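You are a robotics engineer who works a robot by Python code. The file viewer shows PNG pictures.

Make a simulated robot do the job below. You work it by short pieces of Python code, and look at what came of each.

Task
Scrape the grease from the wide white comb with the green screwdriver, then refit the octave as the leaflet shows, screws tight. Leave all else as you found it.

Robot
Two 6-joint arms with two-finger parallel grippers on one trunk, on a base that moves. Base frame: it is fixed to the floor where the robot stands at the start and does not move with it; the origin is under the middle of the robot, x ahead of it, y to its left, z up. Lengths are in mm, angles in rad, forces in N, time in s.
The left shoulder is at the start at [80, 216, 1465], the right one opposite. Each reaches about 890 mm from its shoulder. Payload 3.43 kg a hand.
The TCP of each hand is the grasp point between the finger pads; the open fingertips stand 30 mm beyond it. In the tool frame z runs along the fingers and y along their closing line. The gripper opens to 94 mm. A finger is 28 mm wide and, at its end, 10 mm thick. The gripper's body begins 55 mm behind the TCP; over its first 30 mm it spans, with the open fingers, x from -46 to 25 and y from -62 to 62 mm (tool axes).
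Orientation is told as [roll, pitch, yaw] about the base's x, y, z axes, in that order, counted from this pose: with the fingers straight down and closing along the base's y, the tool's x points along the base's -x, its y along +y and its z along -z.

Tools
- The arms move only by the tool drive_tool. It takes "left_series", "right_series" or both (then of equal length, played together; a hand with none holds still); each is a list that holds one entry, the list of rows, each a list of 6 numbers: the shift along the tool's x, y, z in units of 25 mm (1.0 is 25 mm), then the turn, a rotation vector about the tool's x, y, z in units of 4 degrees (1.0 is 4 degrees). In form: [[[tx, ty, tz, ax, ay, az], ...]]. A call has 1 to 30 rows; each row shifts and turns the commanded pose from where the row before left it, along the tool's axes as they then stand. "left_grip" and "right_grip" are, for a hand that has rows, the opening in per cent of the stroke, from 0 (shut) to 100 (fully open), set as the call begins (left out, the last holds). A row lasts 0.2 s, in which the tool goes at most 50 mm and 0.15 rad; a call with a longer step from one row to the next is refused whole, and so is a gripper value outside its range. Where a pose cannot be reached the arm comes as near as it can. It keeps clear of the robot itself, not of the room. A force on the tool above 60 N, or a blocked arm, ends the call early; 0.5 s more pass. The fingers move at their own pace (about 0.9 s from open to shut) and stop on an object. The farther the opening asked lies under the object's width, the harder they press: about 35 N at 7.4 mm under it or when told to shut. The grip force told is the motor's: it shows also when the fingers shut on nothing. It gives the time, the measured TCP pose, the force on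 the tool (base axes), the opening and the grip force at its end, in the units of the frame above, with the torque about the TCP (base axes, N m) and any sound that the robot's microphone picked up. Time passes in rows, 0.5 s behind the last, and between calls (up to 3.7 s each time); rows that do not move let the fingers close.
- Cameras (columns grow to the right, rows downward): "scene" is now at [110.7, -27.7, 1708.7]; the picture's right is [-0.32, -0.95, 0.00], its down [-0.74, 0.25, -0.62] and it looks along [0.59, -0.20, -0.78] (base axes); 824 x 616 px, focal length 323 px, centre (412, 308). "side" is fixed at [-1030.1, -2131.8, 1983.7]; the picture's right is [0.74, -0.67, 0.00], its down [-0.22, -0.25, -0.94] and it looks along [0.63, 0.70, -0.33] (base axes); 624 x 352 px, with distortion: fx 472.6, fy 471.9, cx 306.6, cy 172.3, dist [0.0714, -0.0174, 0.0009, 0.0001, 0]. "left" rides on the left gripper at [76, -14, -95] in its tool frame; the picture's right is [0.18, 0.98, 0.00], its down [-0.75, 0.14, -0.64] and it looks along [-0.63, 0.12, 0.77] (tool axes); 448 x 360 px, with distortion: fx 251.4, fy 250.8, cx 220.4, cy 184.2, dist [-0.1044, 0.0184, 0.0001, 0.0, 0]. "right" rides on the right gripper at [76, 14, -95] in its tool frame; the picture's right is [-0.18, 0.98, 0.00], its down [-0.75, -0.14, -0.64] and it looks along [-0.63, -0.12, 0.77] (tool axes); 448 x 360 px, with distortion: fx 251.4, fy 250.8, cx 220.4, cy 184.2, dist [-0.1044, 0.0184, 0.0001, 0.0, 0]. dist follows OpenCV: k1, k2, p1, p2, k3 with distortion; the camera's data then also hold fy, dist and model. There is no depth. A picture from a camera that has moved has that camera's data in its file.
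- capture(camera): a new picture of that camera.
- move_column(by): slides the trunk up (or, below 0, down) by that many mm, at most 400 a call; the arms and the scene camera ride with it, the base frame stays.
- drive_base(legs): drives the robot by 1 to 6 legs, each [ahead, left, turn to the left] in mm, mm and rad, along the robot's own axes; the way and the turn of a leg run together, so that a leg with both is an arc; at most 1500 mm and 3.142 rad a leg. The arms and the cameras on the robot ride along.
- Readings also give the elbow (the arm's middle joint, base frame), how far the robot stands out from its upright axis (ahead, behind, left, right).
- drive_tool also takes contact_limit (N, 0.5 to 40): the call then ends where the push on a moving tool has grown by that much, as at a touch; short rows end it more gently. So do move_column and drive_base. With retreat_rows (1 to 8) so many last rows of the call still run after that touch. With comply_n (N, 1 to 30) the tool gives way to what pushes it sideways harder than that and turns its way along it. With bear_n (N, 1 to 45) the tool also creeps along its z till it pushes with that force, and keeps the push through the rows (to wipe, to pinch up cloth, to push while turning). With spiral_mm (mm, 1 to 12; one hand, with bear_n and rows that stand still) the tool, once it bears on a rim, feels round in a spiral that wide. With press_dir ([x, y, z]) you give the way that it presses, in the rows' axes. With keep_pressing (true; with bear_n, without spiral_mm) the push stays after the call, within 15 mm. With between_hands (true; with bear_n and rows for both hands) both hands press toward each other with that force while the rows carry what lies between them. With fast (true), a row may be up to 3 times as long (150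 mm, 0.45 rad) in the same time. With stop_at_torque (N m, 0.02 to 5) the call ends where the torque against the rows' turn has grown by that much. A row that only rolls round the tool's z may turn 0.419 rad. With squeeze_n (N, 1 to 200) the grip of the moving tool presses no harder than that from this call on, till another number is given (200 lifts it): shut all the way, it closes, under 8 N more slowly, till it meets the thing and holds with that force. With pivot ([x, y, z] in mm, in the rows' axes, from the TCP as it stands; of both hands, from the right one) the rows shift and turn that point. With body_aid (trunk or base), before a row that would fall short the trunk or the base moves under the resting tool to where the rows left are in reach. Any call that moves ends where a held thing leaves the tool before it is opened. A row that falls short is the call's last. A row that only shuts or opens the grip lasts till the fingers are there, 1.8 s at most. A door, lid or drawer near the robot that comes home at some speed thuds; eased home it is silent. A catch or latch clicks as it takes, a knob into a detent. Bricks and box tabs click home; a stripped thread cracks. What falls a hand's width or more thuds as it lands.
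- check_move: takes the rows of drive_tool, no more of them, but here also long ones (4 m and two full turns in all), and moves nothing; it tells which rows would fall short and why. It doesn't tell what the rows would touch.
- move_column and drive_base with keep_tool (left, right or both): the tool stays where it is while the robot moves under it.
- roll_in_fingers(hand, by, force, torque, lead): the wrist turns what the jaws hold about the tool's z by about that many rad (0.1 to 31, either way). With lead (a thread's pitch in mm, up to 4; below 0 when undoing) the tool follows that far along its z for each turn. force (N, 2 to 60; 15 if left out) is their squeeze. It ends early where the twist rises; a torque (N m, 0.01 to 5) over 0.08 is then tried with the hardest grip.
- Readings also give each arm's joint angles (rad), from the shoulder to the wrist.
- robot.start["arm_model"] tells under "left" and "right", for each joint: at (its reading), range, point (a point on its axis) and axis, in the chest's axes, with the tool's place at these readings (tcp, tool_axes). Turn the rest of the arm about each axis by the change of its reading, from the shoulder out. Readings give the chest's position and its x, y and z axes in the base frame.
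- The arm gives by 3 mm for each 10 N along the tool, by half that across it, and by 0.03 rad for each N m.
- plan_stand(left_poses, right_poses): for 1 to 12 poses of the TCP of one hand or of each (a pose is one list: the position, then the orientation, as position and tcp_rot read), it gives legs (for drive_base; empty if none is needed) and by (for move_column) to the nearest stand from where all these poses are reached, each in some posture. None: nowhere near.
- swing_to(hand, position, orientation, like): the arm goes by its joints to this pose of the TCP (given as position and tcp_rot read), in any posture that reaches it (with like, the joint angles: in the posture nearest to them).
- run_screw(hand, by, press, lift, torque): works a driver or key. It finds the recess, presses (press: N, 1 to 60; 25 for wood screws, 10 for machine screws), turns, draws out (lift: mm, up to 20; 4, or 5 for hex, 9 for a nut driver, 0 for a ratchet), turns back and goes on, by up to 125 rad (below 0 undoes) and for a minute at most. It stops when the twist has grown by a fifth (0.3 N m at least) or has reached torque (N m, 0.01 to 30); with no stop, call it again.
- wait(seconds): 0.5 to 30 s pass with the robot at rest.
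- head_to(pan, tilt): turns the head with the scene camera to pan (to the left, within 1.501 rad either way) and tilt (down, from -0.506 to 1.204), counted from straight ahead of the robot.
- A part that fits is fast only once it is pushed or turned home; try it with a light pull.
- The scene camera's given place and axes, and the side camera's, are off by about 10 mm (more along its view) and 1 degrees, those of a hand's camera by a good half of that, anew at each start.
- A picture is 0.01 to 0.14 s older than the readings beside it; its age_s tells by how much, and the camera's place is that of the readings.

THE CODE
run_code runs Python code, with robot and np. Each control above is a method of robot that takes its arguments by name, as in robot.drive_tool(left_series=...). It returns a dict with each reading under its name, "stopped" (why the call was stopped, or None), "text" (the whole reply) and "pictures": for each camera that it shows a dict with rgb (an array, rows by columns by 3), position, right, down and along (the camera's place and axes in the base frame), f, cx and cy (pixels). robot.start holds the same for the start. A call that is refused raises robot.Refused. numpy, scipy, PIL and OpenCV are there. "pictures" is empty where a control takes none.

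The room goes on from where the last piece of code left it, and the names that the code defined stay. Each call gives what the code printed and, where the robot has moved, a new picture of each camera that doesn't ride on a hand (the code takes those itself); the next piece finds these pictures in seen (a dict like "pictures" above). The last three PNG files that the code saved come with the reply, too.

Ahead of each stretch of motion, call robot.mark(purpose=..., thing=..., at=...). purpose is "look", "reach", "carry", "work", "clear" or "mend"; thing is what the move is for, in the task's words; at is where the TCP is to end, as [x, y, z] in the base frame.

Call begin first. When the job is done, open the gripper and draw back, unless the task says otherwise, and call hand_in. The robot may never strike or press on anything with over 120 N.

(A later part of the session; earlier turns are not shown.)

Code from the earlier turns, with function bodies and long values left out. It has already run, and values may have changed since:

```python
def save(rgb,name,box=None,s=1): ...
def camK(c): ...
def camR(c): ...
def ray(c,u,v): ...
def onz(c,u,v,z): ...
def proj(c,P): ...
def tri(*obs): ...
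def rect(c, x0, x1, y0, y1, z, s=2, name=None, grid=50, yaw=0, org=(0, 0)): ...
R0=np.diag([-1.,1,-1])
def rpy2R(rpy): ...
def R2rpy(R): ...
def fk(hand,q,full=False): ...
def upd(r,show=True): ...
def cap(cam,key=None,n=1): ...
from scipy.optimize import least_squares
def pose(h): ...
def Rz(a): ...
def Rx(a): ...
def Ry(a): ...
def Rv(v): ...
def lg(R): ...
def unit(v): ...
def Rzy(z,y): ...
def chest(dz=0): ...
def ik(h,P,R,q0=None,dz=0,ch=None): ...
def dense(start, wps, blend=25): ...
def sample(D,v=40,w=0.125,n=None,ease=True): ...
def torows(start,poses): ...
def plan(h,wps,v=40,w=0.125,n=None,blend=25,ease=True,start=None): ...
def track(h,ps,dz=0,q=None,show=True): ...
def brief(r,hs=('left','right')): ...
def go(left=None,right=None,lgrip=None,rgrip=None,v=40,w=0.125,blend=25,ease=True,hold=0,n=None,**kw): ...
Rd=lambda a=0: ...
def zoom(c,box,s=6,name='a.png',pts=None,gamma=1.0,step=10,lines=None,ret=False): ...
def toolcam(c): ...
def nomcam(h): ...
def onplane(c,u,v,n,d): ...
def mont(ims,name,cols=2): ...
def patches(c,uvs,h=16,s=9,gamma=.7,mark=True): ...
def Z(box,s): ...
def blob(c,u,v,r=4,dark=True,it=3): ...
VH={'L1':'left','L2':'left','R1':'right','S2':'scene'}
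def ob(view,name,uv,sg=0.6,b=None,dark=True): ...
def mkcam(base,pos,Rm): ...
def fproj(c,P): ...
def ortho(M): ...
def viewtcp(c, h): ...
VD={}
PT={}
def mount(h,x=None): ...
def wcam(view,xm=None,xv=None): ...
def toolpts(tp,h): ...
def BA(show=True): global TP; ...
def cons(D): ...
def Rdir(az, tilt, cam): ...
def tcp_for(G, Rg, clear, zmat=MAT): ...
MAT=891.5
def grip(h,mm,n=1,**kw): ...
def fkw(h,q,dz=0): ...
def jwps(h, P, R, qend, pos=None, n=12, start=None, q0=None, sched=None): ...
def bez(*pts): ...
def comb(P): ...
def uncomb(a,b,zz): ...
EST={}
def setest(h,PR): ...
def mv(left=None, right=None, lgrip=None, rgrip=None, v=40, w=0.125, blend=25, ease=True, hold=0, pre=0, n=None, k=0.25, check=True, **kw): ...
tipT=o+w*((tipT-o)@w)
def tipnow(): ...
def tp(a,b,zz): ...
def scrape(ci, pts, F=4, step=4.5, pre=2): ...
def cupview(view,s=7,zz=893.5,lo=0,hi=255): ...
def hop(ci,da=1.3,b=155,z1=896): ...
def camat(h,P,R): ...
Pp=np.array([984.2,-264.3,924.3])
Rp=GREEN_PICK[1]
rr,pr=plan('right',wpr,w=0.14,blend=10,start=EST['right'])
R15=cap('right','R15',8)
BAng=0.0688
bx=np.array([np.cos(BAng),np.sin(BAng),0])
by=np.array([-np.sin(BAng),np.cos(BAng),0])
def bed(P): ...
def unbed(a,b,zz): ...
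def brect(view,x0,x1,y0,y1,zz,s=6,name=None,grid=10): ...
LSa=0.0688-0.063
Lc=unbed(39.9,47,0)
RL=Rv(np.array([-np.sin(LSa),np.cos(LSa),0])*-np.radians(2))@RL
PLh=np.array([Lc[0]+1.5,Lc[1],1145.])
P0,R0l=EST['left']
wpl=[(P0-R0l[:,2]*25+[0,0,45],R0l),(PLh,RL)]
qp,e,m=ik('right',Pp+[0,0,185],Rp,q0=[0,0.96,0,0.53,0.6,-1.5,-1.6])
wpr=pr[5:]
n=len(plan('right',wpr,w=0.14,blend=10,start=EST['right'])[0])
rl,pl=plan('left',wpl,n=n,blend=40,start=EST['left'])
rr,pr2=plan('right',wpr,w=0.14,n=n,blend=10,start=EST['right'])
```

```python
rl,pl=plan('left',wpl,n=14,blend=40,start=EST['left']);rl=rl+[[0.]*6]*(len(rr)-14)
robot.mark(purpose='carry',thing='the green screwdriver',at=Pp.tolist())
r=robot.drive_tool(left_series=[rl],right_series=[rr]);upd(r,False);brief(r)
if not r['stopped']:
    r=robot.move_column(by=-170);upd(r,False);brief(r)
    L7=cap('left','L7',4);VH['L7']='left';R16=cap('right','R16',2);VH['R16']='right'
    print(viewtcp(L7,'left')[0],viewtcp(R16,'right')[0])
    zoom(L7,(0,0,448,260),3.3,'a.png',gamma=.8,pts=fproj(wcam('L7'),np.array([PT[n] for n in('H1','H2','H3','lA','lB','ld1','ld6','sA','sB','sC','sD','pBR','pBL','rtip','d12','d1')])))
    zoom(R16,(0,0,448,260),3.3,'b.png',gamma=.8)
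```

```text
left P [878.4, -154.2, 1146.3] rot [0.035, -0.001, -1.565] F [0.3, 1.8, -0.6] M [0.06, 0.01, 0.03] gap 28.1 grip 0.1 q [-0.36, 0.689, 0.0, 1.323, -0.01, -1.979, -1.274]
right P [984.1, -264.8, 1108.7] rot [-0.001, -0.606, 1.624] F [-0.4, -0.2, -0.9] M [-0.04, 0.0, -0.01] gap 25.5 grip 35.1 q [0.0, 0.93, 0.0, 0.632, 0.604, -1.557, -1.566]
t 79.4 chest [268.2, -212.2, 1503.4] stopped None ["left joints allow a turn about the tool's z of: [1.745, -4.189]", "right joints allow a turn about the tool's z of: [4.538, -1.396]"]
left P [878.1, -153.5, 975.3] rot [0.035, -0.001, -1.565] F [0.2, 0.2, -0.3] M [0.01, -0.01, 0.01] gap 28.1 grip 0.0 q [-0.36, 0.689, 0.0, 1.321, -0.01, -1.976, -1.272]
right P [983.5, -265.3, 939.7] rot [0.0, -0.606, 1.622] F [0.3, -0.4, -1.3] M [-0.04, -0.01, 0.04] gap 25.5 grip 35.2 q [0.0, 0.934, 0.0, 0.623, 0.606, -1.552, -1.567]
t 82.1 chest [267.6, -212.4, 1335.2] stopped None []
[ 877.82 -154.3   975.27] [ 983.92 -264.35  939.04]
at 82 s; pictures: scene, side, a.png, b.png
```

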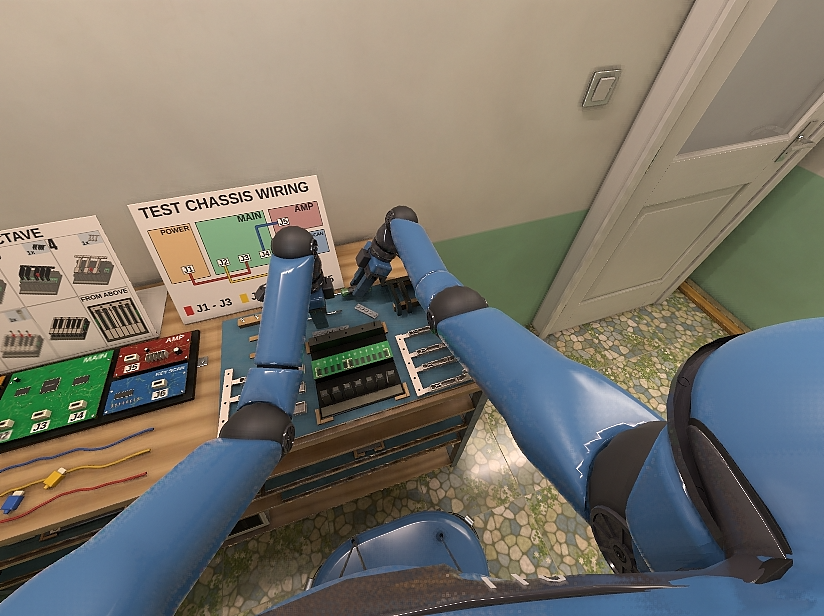

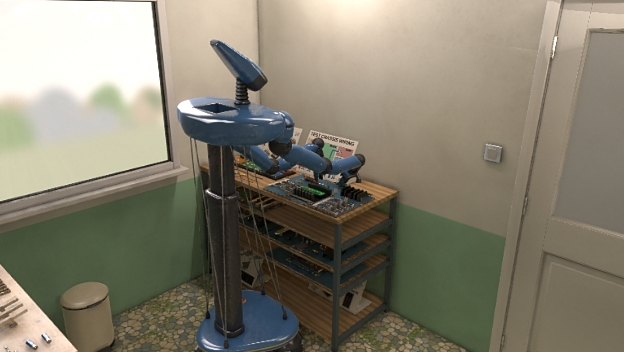

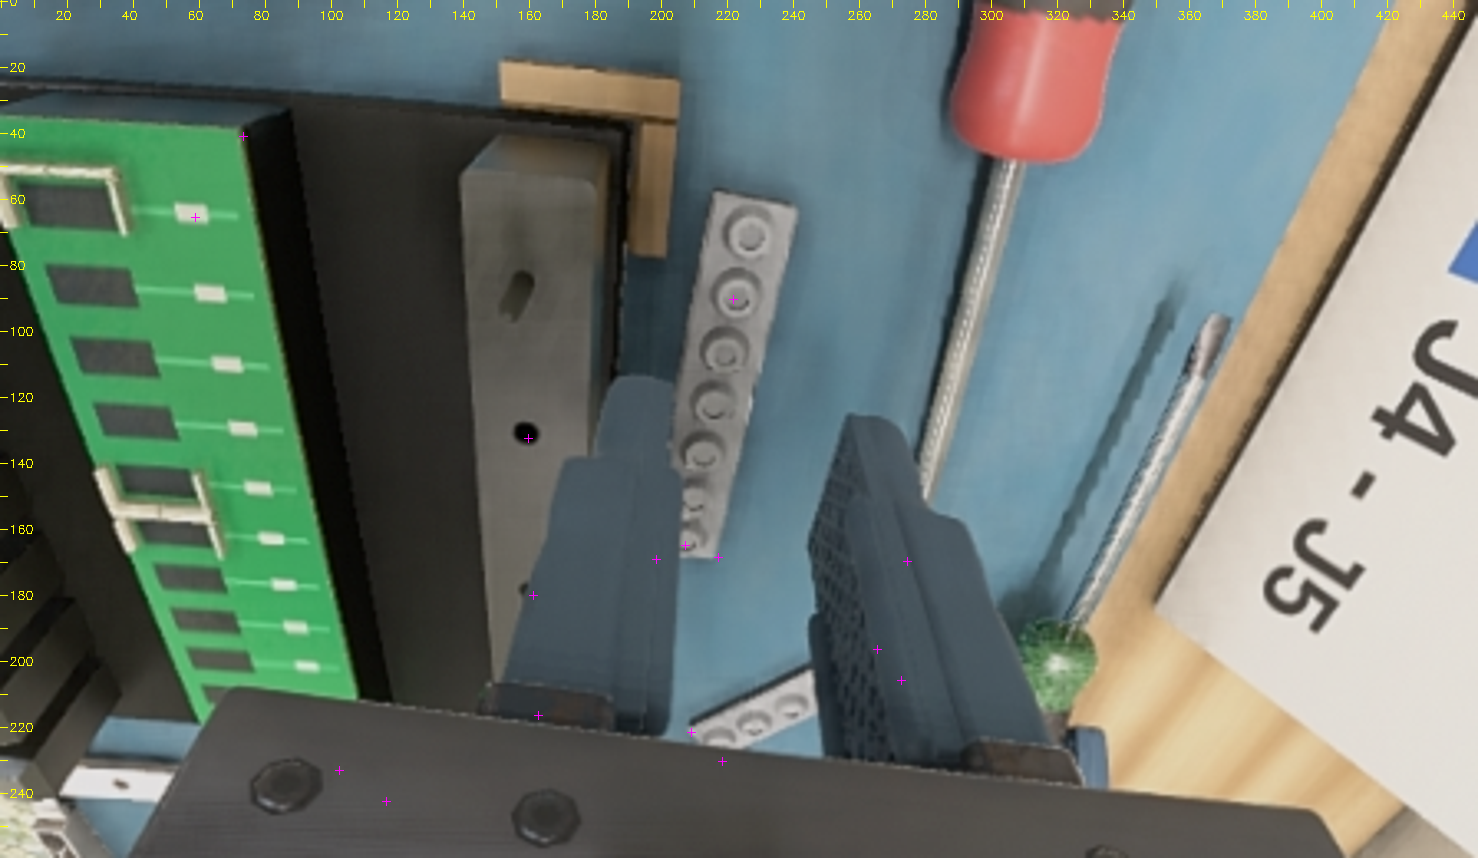

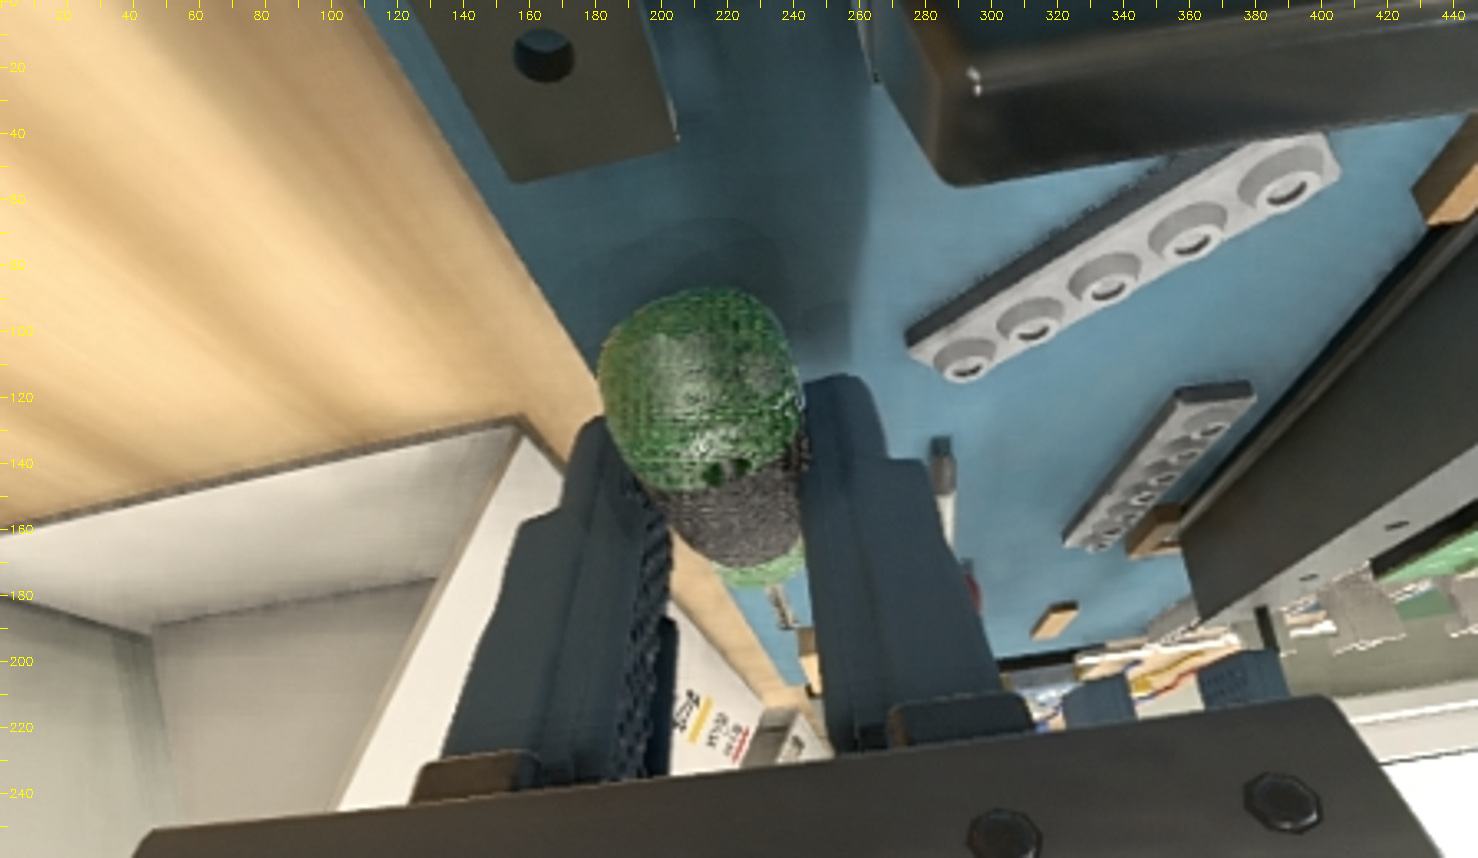

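```python
setest('right',viewtcp(R16,'right'))
mv(right=[(Pp+[0,0,3],Rp),(Pp+[0,0,0.2],Rp)],v=3.5,blend=0,contact_limit=3)
robot.mark(purpose='clear',thing='the green screwdriver',at=(Pp-Rp[:,2]*40+[0,0,20]).tolist())
grip('right',38)
mv(right=[(Pp-Rp[:,2]*40+[0,0,20],Rp)],v=25)
z=Z((0,0),3.3)
ob('L7','H1',z(526,433),0.3,6)
for n,p in dict(d12=(191,213),d11=(210,293),d10=(227,364),d9=(243,429),d8=(258,488),d7=(271,538),d6=(284,584),d5=(296,627),d4=(307,666),pBL=(242,129),lA=(716,558),lC=(713,192),lD=(798,207),sC=(690,727)).items(): ob('L7',n,z(*p),0.5)
z=Z((0,0),3.75);ob('L2','lC',z(385,397),0.6);ob('L2','lD',z(385,454),0.6)
R17=cap('right','R17',3);VH['R17']='right'
BA()
for n in['H1','H2','H3','lA','lB','lC','lD','ld1','ld6']: print(n,bed(PT[n]))
mont([brect('L7',0,70,-20,100,895.5,9),brect('L7',-20,30,-20,100,927.3,9)],'a.png',1)
zoom(R17,(0,0,448,260),3.3,'b.png',gamma=.8)
```

```text
right P [984.2, -265.2, 924.8] rot [0.001, -0.605, 1.629] F [-0.9, 0.7, 0.0] M [0.0, 0.02, 0.02] gap 25.4 grip 34.8 q [0.0, 0.962, 0.0, 0.52, 0.607, -1.496, -1.618]
t 83.5 chest [267.8, -212.3, 1335.2] stopped None ["right joints allow a turn about the tool's z of: [4.538, -1.396]"]
 miss right [ 0.  -0.9  0.3] [-0.17 -0.06  0.08]
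right P [984.6, -263.9, 924.2] rot [-0.001, -0.605, 1.629] F [-0.9, -0.4, 1.9] M [0.01, -0.03, -0.01] gap 37.3 grip 0.1 q [0.0, 0.958, 0.0, 0.529, 0.607, -1.499, -1.616]
t 84.3 chest [267.6, -212.3, 1335.2] stopped None ['left_mean force: [-0.11, -0.08, 0.01]', 'right_mean force: [-0.01, -0.25, 0.74]', "right joints allow a turn about the tool's z of: [4.538, -1.396]"]
right P [987.0, -287.0, 976.9] rot [0.001, -0.605, 1.629] F [0.1, 0.2, -0.7] M [0.0, 0.02, 0.0] gap 37.3 grip 0.0 q [0.037, 0.927, 0.0, 0.756, 0.609, -1.679, -1.532]
t 85.6 chest [267.9, -212.3, 1335.2] stopped None ["right joints allow a turn about the tool's z of: [4.538, -1.396]"]
 miss right [ 1.44  0.11 -0.23] [-0.17 -0.06  0.08]
left tool rms 0.28
right tool rms 0.41
L1 n 36 rms 0.20 dv [-0.36 -0.14  0.03  0.22  0.24  0.92] []
L2 n 24 rms 0.23 dv [-0.44 -0.6   0.06 -0.53  0.92 -0.35] []
L4 n 9 rms 0.12 dv [ 0.33  0.41 -0.87  0.03 -0.33 -0.35] []
L5 n 8 rms 0.22 dv [ 1.02  1.46 -0.38 -0.01 -0.6   0.2 ] []
L7 n 15 rms 0.15 dv [ 0.54 -0.43  0.51 -0.51  0.07  0.57] []
R1 n 3 rms 0.09 dv [-0.88 -0.02  0.25  0.17  0.47  0.64] []
R2 n 17 rms 0.26 dv [ 0.06 -0.3  -0.1  -0.27 -0.19  0.58] []
R6 n 16 rms 0.26 dv [-0.21  0.04  0.43  0.94  1.44 -1.35] []
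S2 n 32 rms 0.32 dv [-0.04  0.34 -0.3   0.08 -0.14 -0.13] [('d1', [-0.2, 1.5])]
S3 n 35 rms 0.32 dv [-0.01 -0.05  0.23  0.21  0.11  0.08] [('d1', [-0.3, 1.5])]
S4 n 19 rms 0.20 dv [ 0.18 -0.57 -0.24 -0.48  0.09  0.17] []
mounts {'left': array([ -3.6 ,  -3.84,  -2.82, -10.22,  -3.47,  -3.17]), 'right': array([-5.57, -2.34,  0.58,  0.61,  2.14, -7.43]), 'scene': array([  6.11,   0.91,  10.2 ,  -0.05,   5.59, -17.33])}
sd [0.39 0.34 0.69 1.66 2.39 1.74 0.38 0.25 0.7  1.4  2.14 1.8  3.96 4.08 2.46 4.79 4.61 2.3 ]
TP [ 13.78 -13.48  28.93  24.75  21.15  38.53 -64.21  24.21  46.34 -55.69  24.14  46.02 -74.14]
H1 [ -0.05  39.91 927.18]
H2 [  0.     0.   927.17]
H3 [  0.1  -40.11 927.22]
lA [ 44.36 -10.64 895.39]
lB [ 27.74 -10.85 896.26]
lC [ 33.    80.7  894.76]
lD [ 50.19  80.08 896.56]
ld1 [ 34.82  -3.62 899.07]
ld6 [ 38.63  61.37 899.16]
at 86 s; pictures: scene, side, a.png, b.png
```

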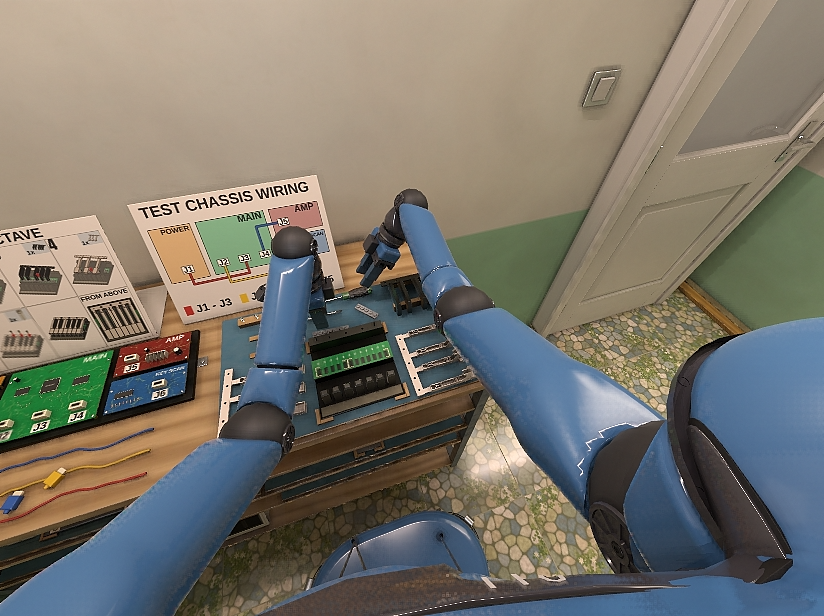

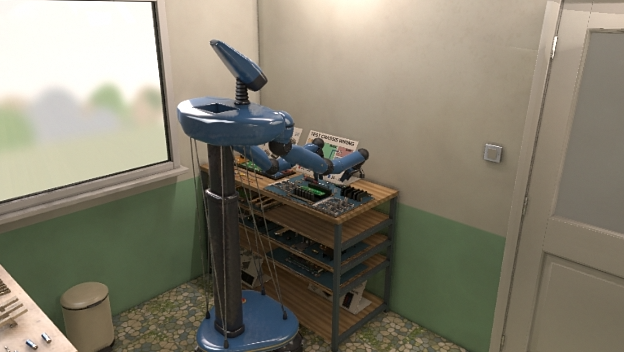

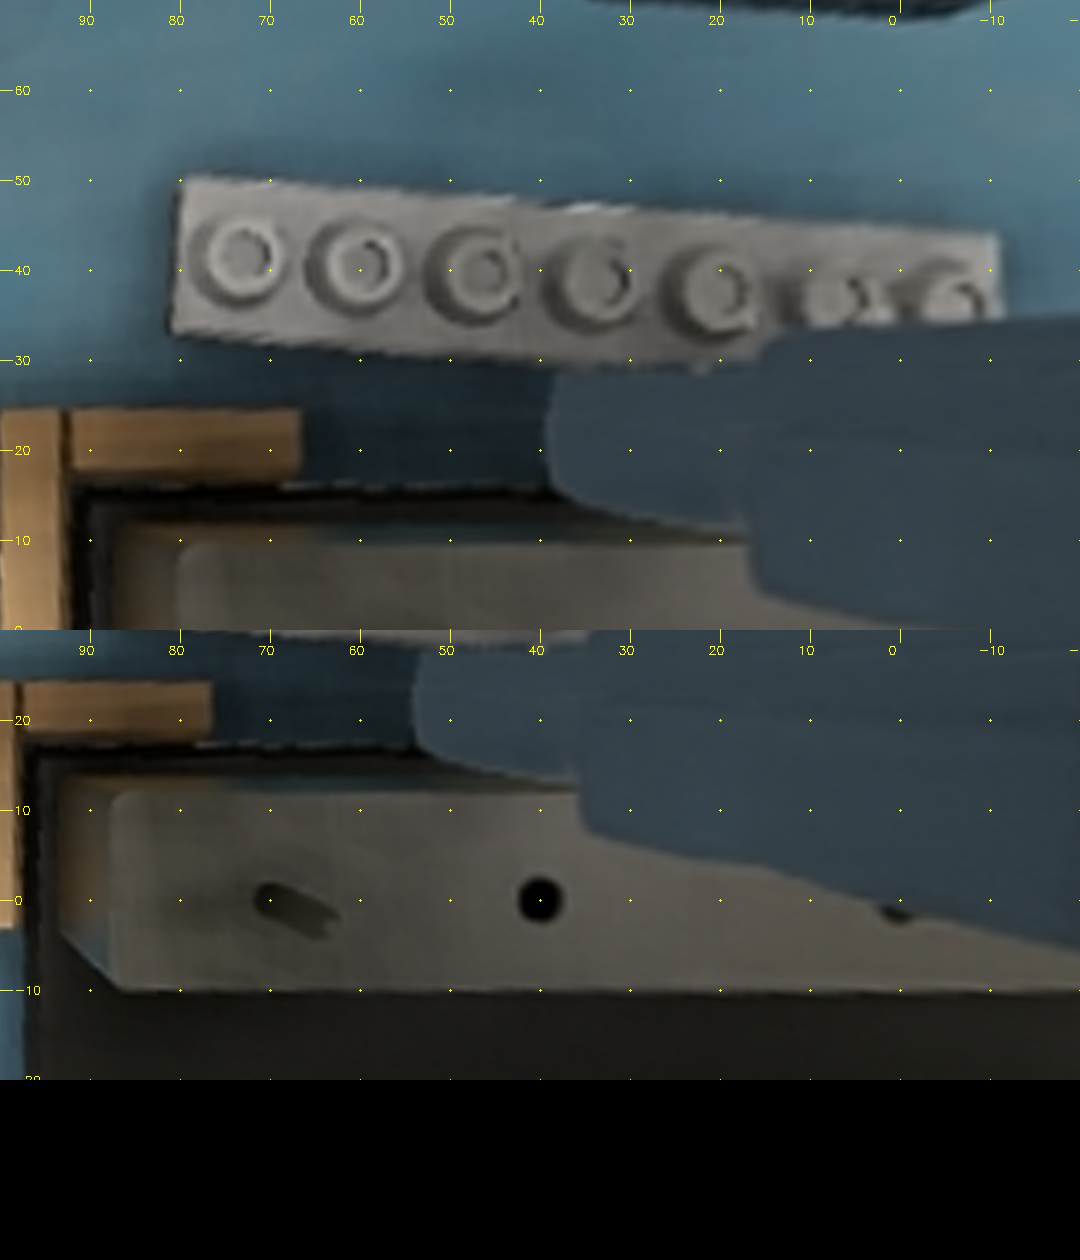

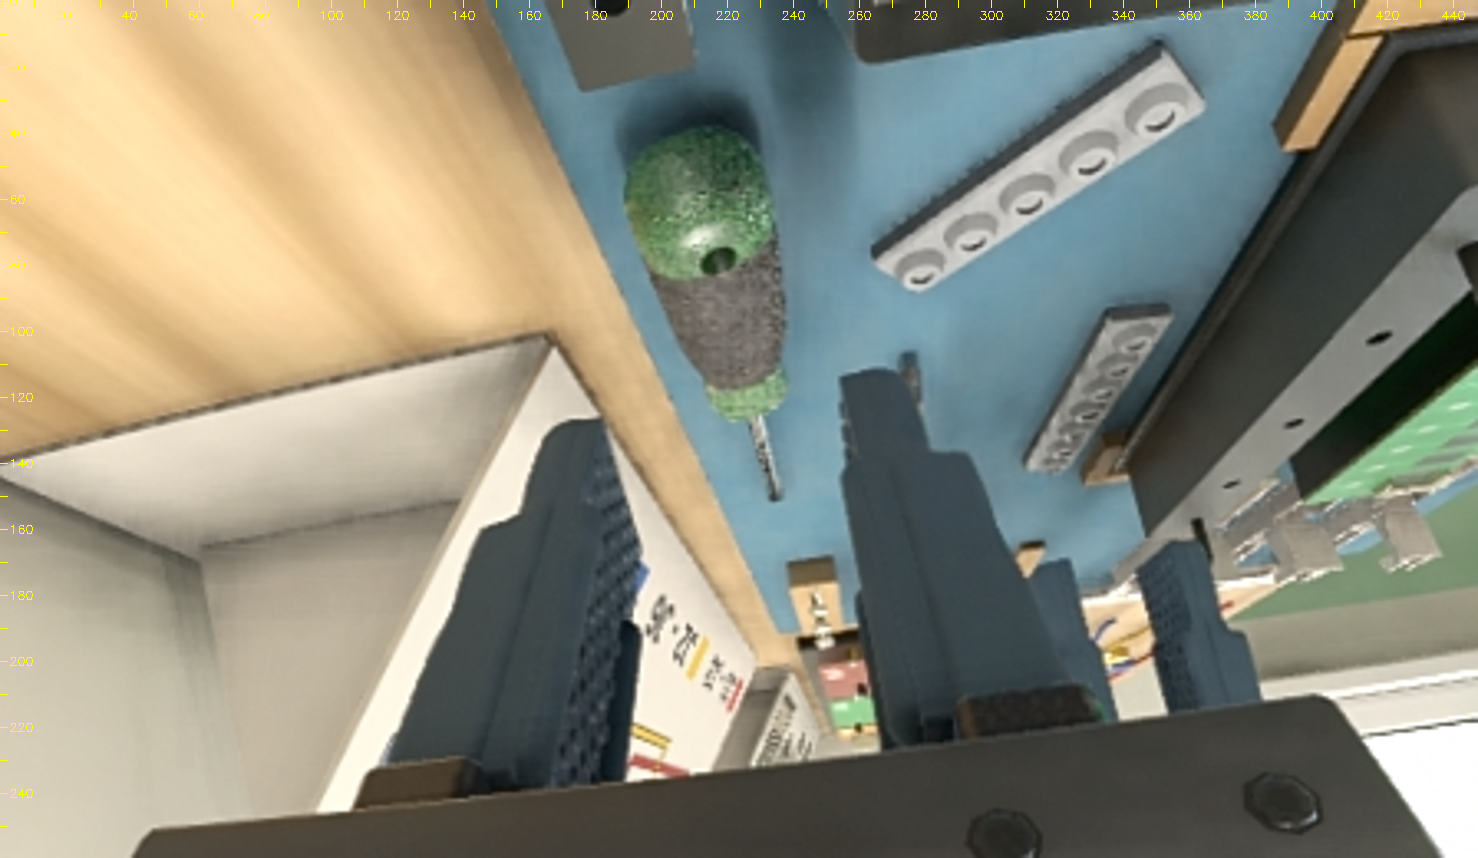

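```python
setest('left',wcam('L7')['T'])
def pathrows(h,segs,start=None):
    # segs: (P,R,step mm) straight pieces with their own step
    st=EST[h] if start is None else start;cur=st;ps=[]
    for P,R,step in segs:
        P=np.array(P,float);rv=lg(cur[1].T@R);n=max(1,int(np.ceil(max(np.linalg.norm(P-cur[0])/step,np.linalg.norm(rv)/0.12)-1e-6)))
        ps+=[(cur[0]+(P-cur[0])*t,cur[1]@Rv(rv*t)) for t in np.linspace(0,1,n+1)[1:]];cur=(P,R)
    return torows(st,ps),ps
def touch(h,segs,back=None,lim=2.5,g=None,**kw):
    rows,ps=pathrows(h,segs)
    q,e,m=track(h,ps,show=False)
    if e>1.5: print('NOT MOVED',e,q);raise RuntimeError('reach')
    if back is not None:
        rows=rows+[list(ps[-1][1].T@np.array(back,float)/25)+[0.,0.,0.]];kw['retreat_rows']=1
    if g is not None: kw[h+'_grip']=g/0.94
    r=robot.drive_tool(**{h+'_series':[[list(map(float,x)) for x in rows]]},contact_limit=lim,**kw);upd(r,False);brief(r,[h])
    P,R=pose(h);Pt_=ps[-1][0]+(0 if back is None else np.array(back));d=P-Pt_;print(' miss',d,np.degrees(lg(R@ps[-1][1].T)))
    touched=bool(r['stopped']) or 'touch' in r['text']
    if touched:
        ax=unit(ps[-1][0]-(ps[-2][0] if len(ps)>1 else EST[h][0]));da=(d@ax)*ax;EST[h]=(Pt_+da+0.25*(d-da),ps[-1][1])
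    else: EST[h]=(Pt_+0.25*d,ps[-1][1])
    return r
LSa=BAng-np.arctan2(5.55,91.2);print(LSa)
RL=Rv(np.array([-np.sin(LSa),np.cos(LSa),0])*np.radians(1.2))@Rz(LSa-np.pi/2)@R0;print(RL[:,2])
Lg=unbed(39.55,47,MAT+1.5)   # fingertip middle
PLg=Lg-RL[:,2]*29.3
robot.mark(purpose='reach',thing='the long contact strip',at=PLg.tolist())
touch('left',[(PLg+[0,0,38],RL,12),(PLg+[0,0,7],RL,12)],g=21.5,lim=3)
L8=cap('left','L8',3);VH['L8']='left';R18=cap('right','R18',3)
mont([zoom(L8,(130,20,290,200),5,gamma=.7,ret=True),zoom(R18,(290,80,370,180),9,gamma=.7,ret=True)],'a.png')
```

```text
0.008019693402059318
[-0.02 -0.   -1.  ]
left P [880.4, -154.9, 931.0] rot [-0.017, -0.002, -1.555] F [0.2, -0.6, 0.9] M [0.0, 0.01, 0.0] gap 21.2 grip 0.1 q [-0.354, 0.689, 0.0, 1.171, 0.007, -1.876, -1.265]
t 88.5 chest [267.9, -212.3, 1335.2] stopped None ["left joints allow a turn about the tool's z of: [1.745, -4.189]"]
 miss [1.69 0.5  1.71] [-0.11 -0.23  0.45]
at 89 s; pictures: scene, side, a.png
```

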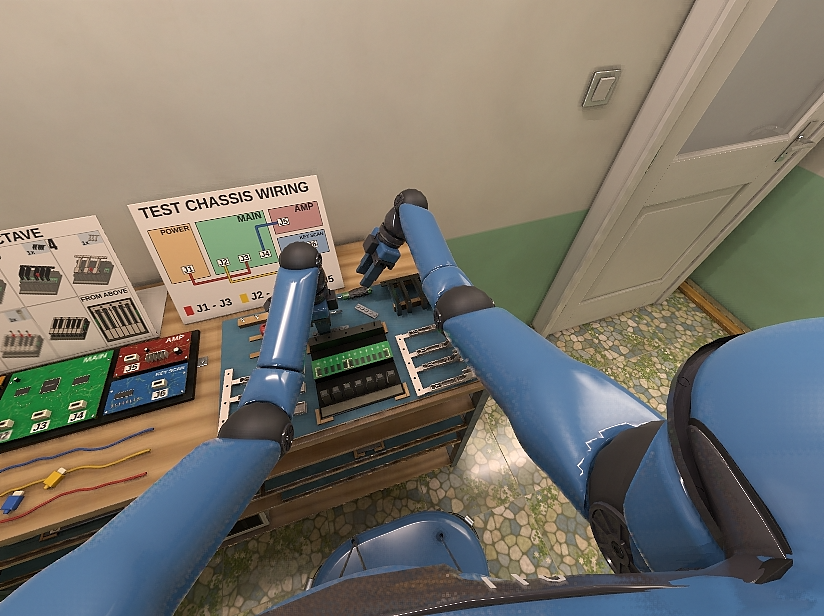

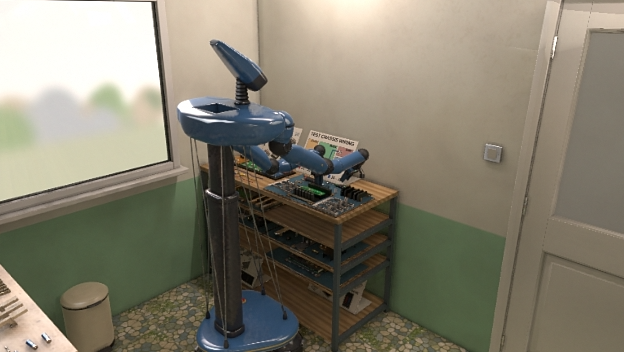

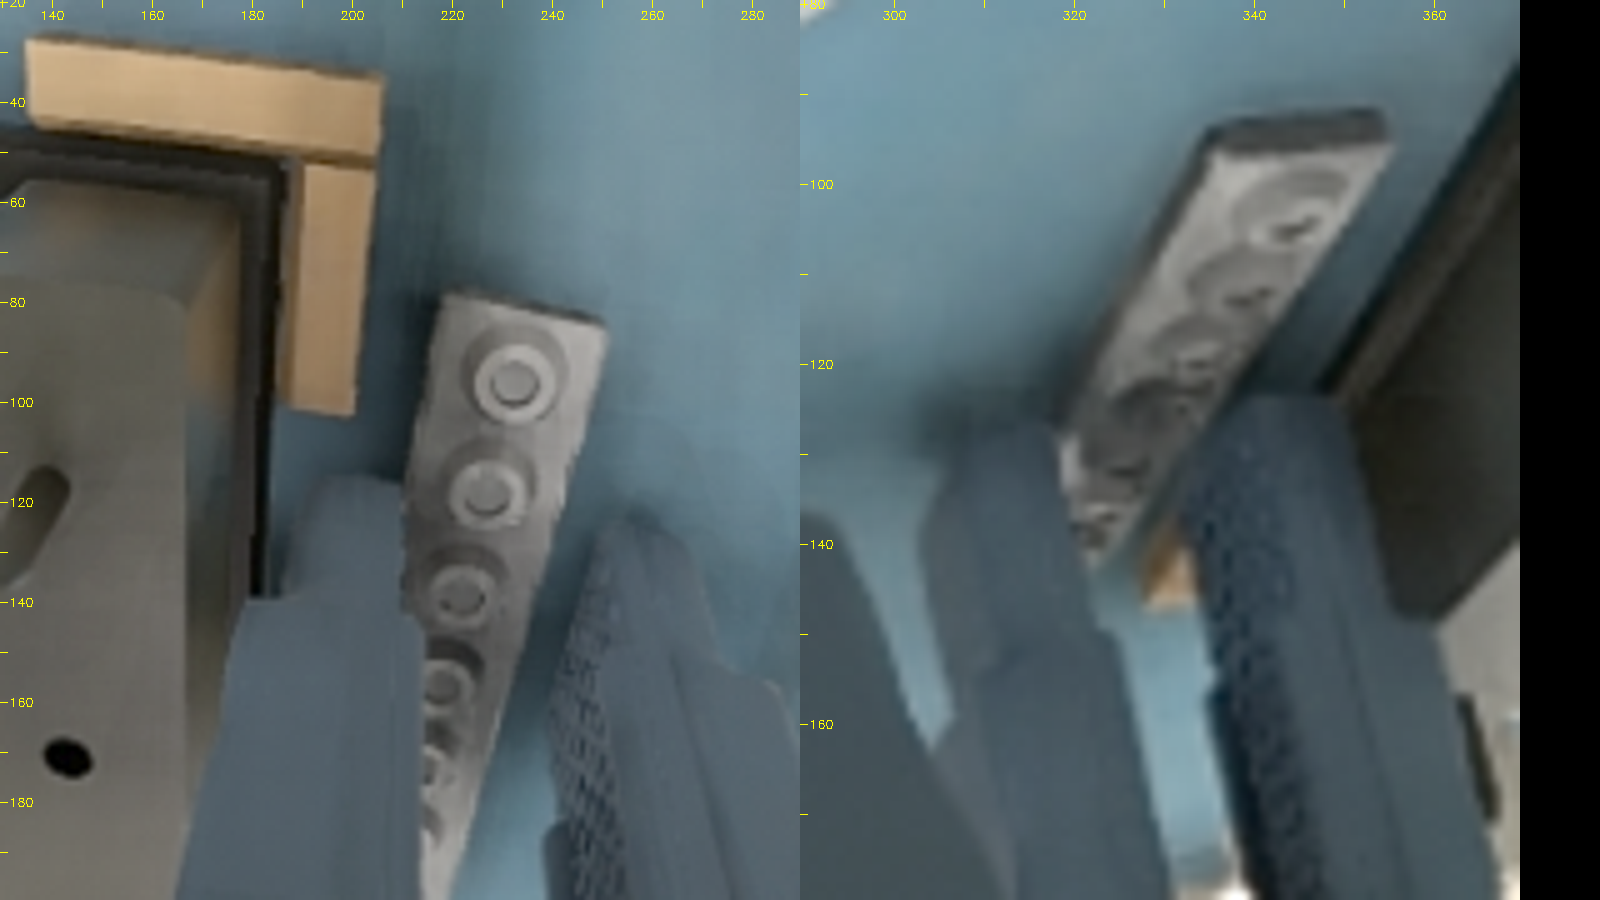

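```python
def locate(view,pts,sg=0.5,sp=1.0,sr=3.0):
    # pts: list of (world point, (u,v))
    W=np.array([p for p,uv in pts],float);U=np.array([uv for p,uv in pts],float)
    f=lambda x:np.r_[x[:3]/sp,x[3:]/sr,((fproj(wcam(view,None,x),W)-U)/sg).ravel()]
    s=least_squares(f,np.zeros(6));VD[view]=s.x;c=wcam(view)
    print(view,'dv',s.x,'res',np.round(fproj(c,W)-U,1).tolist());return c['T']
z=Z((130,20),5)
T=locate('L8',[(PT['H1'],blob(L8,*z(68,758),7)),(unbed(33,80.7,895.5),z(441,297)),(unbed(50.1,80.0,895.5),z(608,326)),(unbed(0,70,927.2),z(48,487))])
P,R=T
for x in(-13.6,13.6):
    for y in(-10.6,10.6): print(x,y,bed(P+R@[x,y,29.3]))
print(P-PLg,np.degrees(lg(R@RL.T)))
```

```text
L8 dv [ 0.64  0.64 -0.08 -0.22 -0.7  -1.21] res [[-0.1, 0.1], [0.7, -0.0], [-0.4, 0.1], [-0.1, -0.1]]
-13.6 -10.6 [ 30.01  34.39 901.15]
-13.6 10.6 [ 51.17  33.2  900.79]
13.6 -10.6 [ 31.54  61.55 901.09]
13.6 10.6 [ 52.7   60.35 900.73]
[1.65 0.56 7.94] [-0.13 -0.23  0.25]
at 89 s; pictures: none, as the robot has not moved
```

```python
setest('left',T)
touch('left',[(PLg+[0,0,4.5],RL,3),(PLg+[0,0,-2.2],RL,1.0)],back=[0,0,0.7],lim=2.5)
L9=cap('left','L9',3);VH['L9']='left';R19=cap('right','R19',3)
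mont([zoom(L9,(130,20,290,200),5,gamma=.7,ret=True),zoom(R19,(290,80,370,180),9,gamma=.7,ret=True)],'a.png')
```

```text
left P [877.2, -156.1, 922.7] rot [-0.026, 0.001, -1.565] F [0.2, 0.9, 1.1] M [0.02, 0.0, 0.0] gap 21.2 grip 0.1 q [-0.356, 0.684, 0.0, 1.161, 0.007, -1.869, -1.271]
t 91.0 chest [267.9, -212.4, 1335.1] stopped None ["left joints allow a turn about the tool's z of: [1.745, -4.189]", 'a touch in row 7; it went on from row 10']
 miss [-1.51 -0.7   1.91] [ 0.06  0.29 -0.13]
at 91 s; pictures: scene, side, a.png
```

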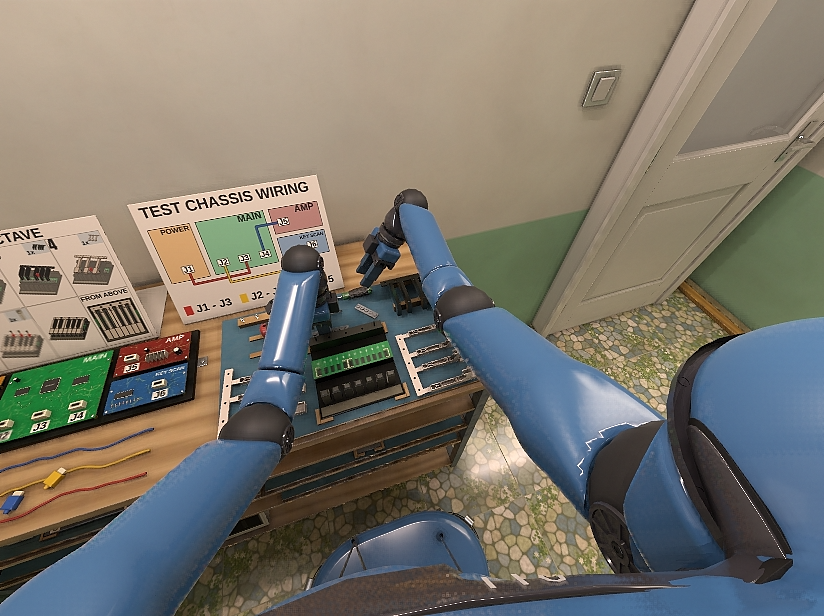

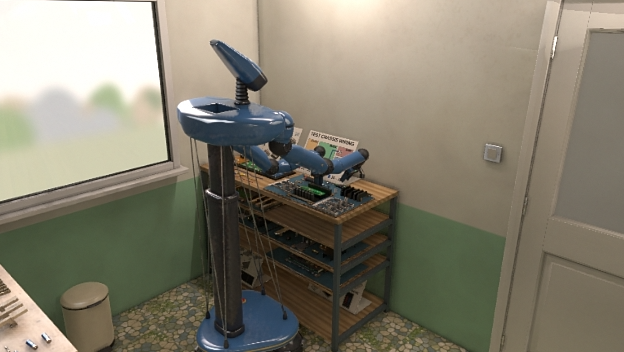

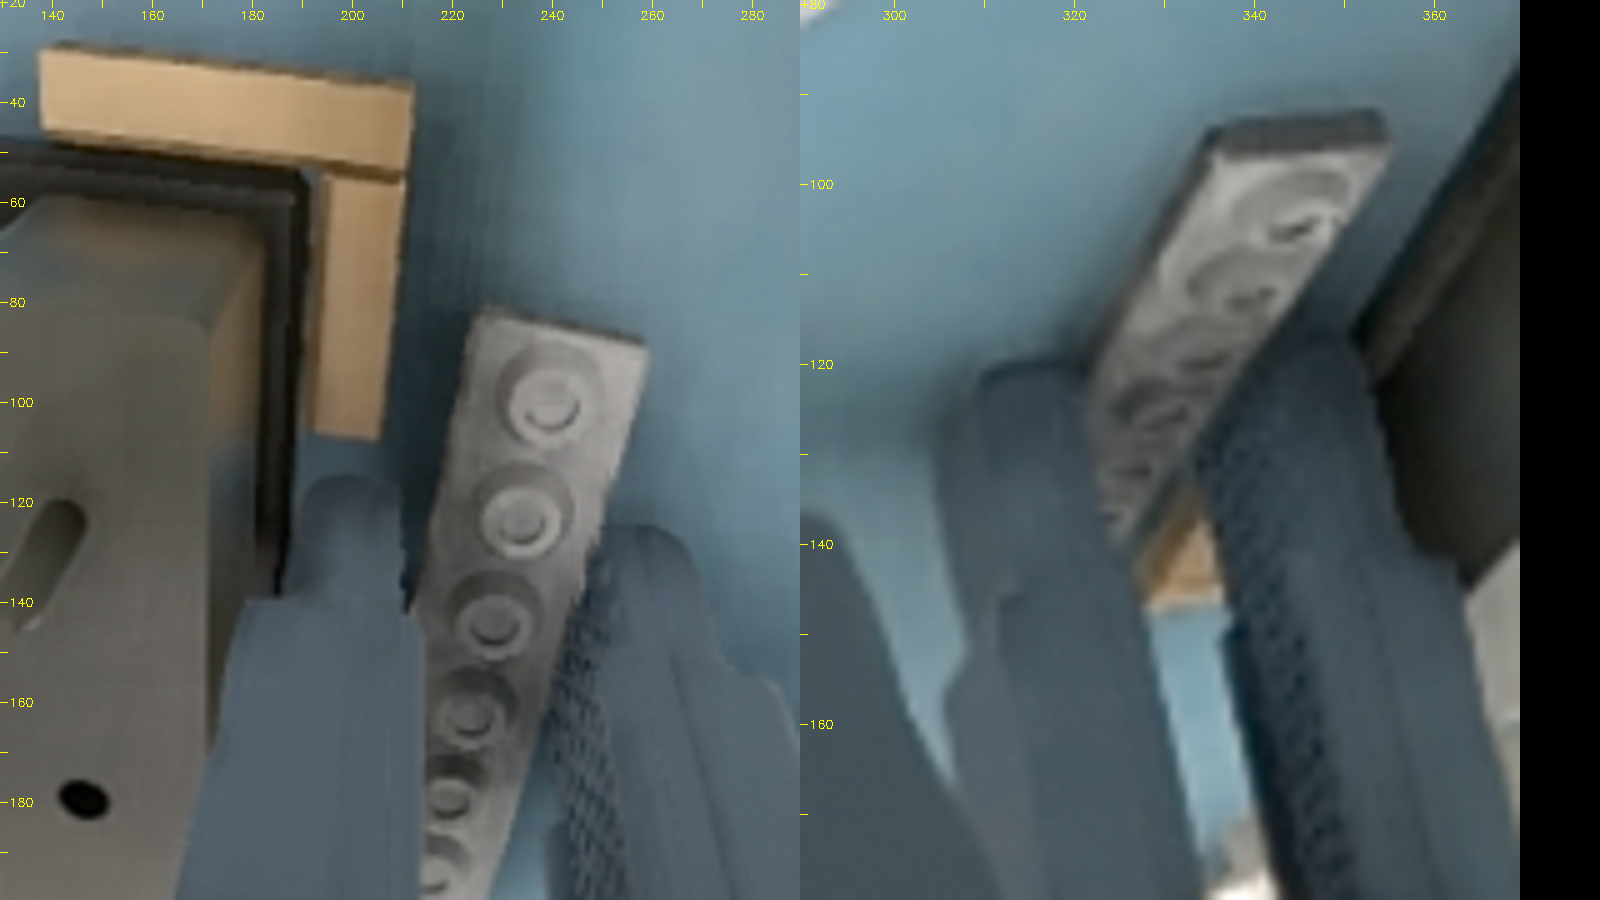

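```python
z=Z((130,20),5)
T=locate('L9',[(PT['H1'],blob(L9,*z(84,799),7)),(unbed(33,80.7,895.5),z(480,313)),(unbed(50.1,80.0,895.5),z(650,346)),(unbed(0,70,927.2),z(66,522))])
P,R=T
tips=np.array([bed(P+R@[x,y,29.3]) for x in(-13.6,13.6) for y in(-10.6,10.6)]);print(tips)
if tips[:,2].max()<894:
    grip('left',0,squeeze_n=12)
    L10=cap('left','L10',3);VH['L10']='left'
    robot.mark(purpose='carry',thing='the long contact strip',at=(P+[0,0,105]).tolist())
    r=robot.move_column(by=105);upd(r,False);brief(r)
    L11=cap('left','L11',4);VH['L11']='left'
    mont([zoom(L10,(130,20,290,220),5,gamma=.7,ret=True),zoom(L11,(130,20,290,220),5,gamma=.7,ret=True)],'a.png')
```

```text
L9 dv [-0.48  0.32 -0.32 -0.93 -0.49 -0.28] res [[0.2, 0.2], [0.1, 0.4], [-0.1, -0.1], [-0.3, -0.5]]
[[ 26.1   33.5  893.76]
 [ 47.25  32.14 893.2 ]
 [ 27.84  60.64 893.74]
 [ 48.99  59.28 893.18]]
left P [876.8, -156.5, 923.3] rot [-0.029, -0.002, -1.567] F [-1.0, 0.7, 1.0] M [-0.04, 0.01, -0.06] gap 17.4 grip 9.9 q [-0.356, 0.686, 0.0, 1.159, 0.009, -1.871, -1.272]
t 92.0 chest [267.8, -212.3, 1335.2] stopped None ['left_mean force: [-0.29, 0.07, 0.38]', 'right_mean force: [0.11, 0.22, -0.2]', "left joints allow a turn about the tool's z of: [1.745, -4.189]"]
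left P [877.6, -156.2, 1027.1] rot [-0.029, 0.0, -1.566] F [0.6, -0.5, -0.5] M [0.0, -0.02, -0.01] gap 17.4 grip 9.7 q [-0.356, 0.686, 0.0, 1.162, 0.009, -1.874, -1.272]
right P [986.4, -287.0, 1081.5] rot [0.001, -0.605, 1.629] F [0.0, 0.3, 0.8] M [0.01, 0.0, 0.0] gap 37.3 grip 0.1 q [0.035, 0.929, 0.0, 0.756, 0.609, -1.681, -1.531]
t 93.9 chest [267.8, -211.8, 1437.8] stopped None []
at 94 s; pictures: scene, side, a.png
```

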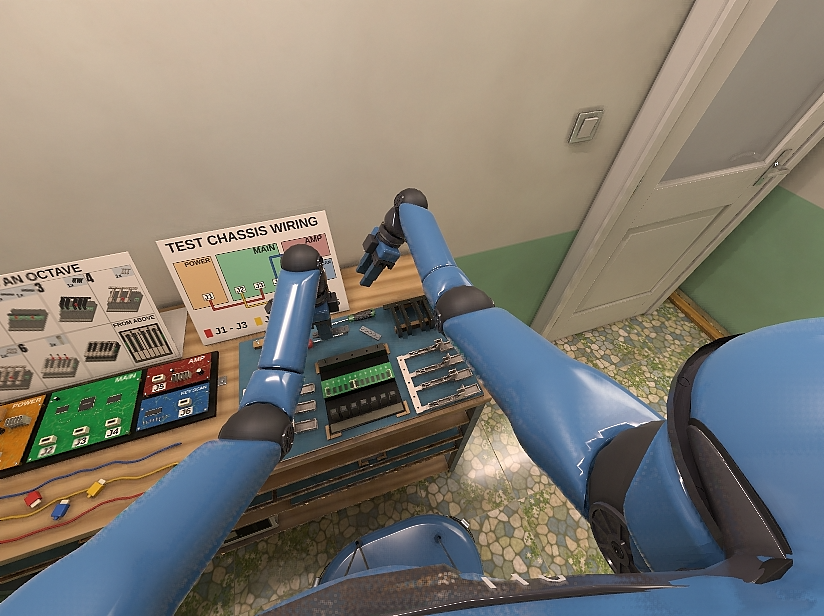

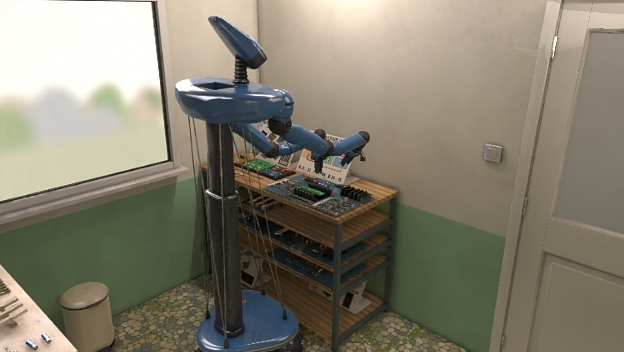

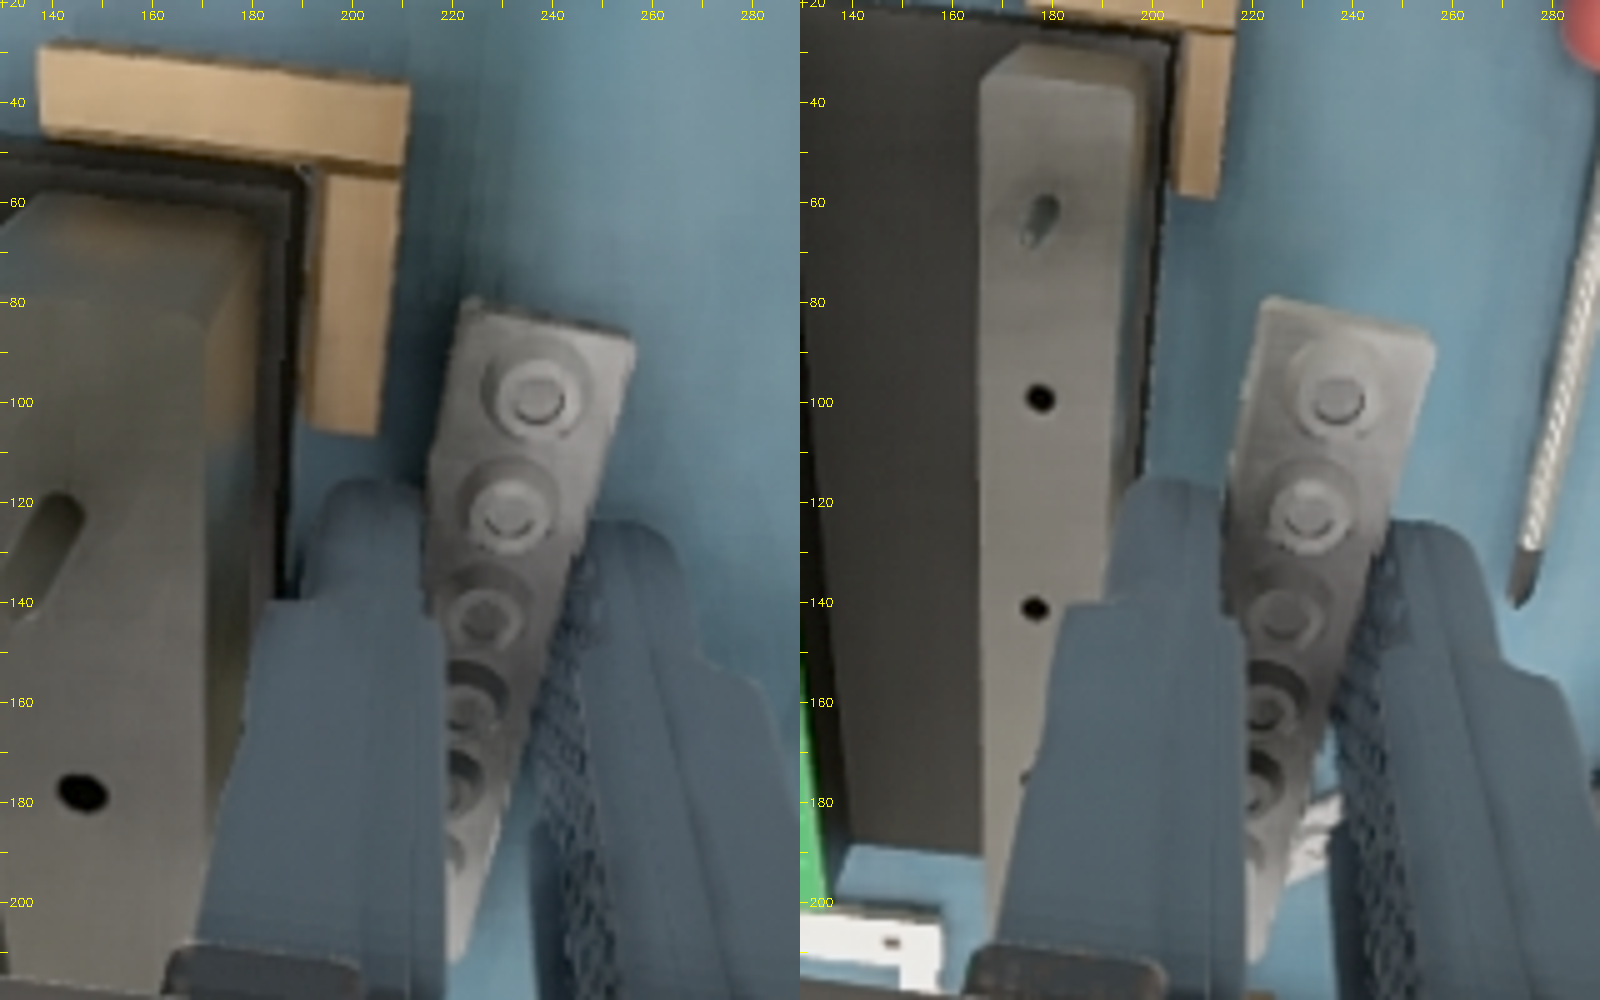

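```python
z=Z((130,20),5);m=mount('left')
c1=onplane(m,*z(1262-800,305),[0,0,1],27.3);c2=onplane(m,*z(1438-800,343),[0,0,1],27.3);c3=onplane(m,*z(1263-800,962),[0,0,1],27.3)
print(c1,c2,c3,np.linalg.norm(c1-c2),np.linalg.norm(c2-c3))
LcT=np.array([(c1[0]+c2[0])/2-45.5,0,27.3]);print(LcT)
setest('left',viewtcp(L11,'left'))
PCBZ=920.8
RLs=Rv(by*np.radians(1.2))@Rz(BAng-np.pi/2)@R0
PLs=unbed(-80.8,-35.8,PCBZ+3.8)-RLs@LcT;print(PLs)
robot.mark(purpose='carry',thing='the long contact strip',at=PLs.tolist())
mv(left=[(PLs+[15,12,35],RLs),(PLs+[0,0,7],RLs)],v=30,blend=25)
L12=cap('left','L12',4);VH['L12']='left'
PCBF={'d%d'%(i+1):PT['d%d'%(i+1)] for i in range(12)}
zoom(L12,(100,0,360,220),5.5,'a.png',gamma=.9,pts=fproj(wcam('L12'),np.array(list(PCBF.values())+[unbed(a,b,PCBZ) for a in(-71,-90.6) for b in(10.5,-82.3)])))
```

```text
[34.63 -8.77 27.3 ] [34.27  9.18 27.3 ] [-56.34   9.23  27.3 ] 17.954587216850857 90.61045484944782
[-11.05   0.    27.3 ]
[ 763.54 -235.22  951.89]
left P [764.3, -236.1, 958.6] rot [-0.017, 0.001, -1.502] F [0.2, 1.0, -0.2] M [-0.01, 0.01, 0.01] gap 17.4 grip 9.8 q [-0.578, 0.417, 0.0, 1.398, 0.007, -1.827, -0.986]
t 95.6 chest [267.5, -211.8, 1437.9] stopped None ["left joints allow a turn about the tool's z of: [1.92, -3.84]"]
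 miss left [ 0.76 -0.88 -0.29] [ 0.07 -0.22 -0.  ]
at 96 s; pictures: scene, side, a.png
```

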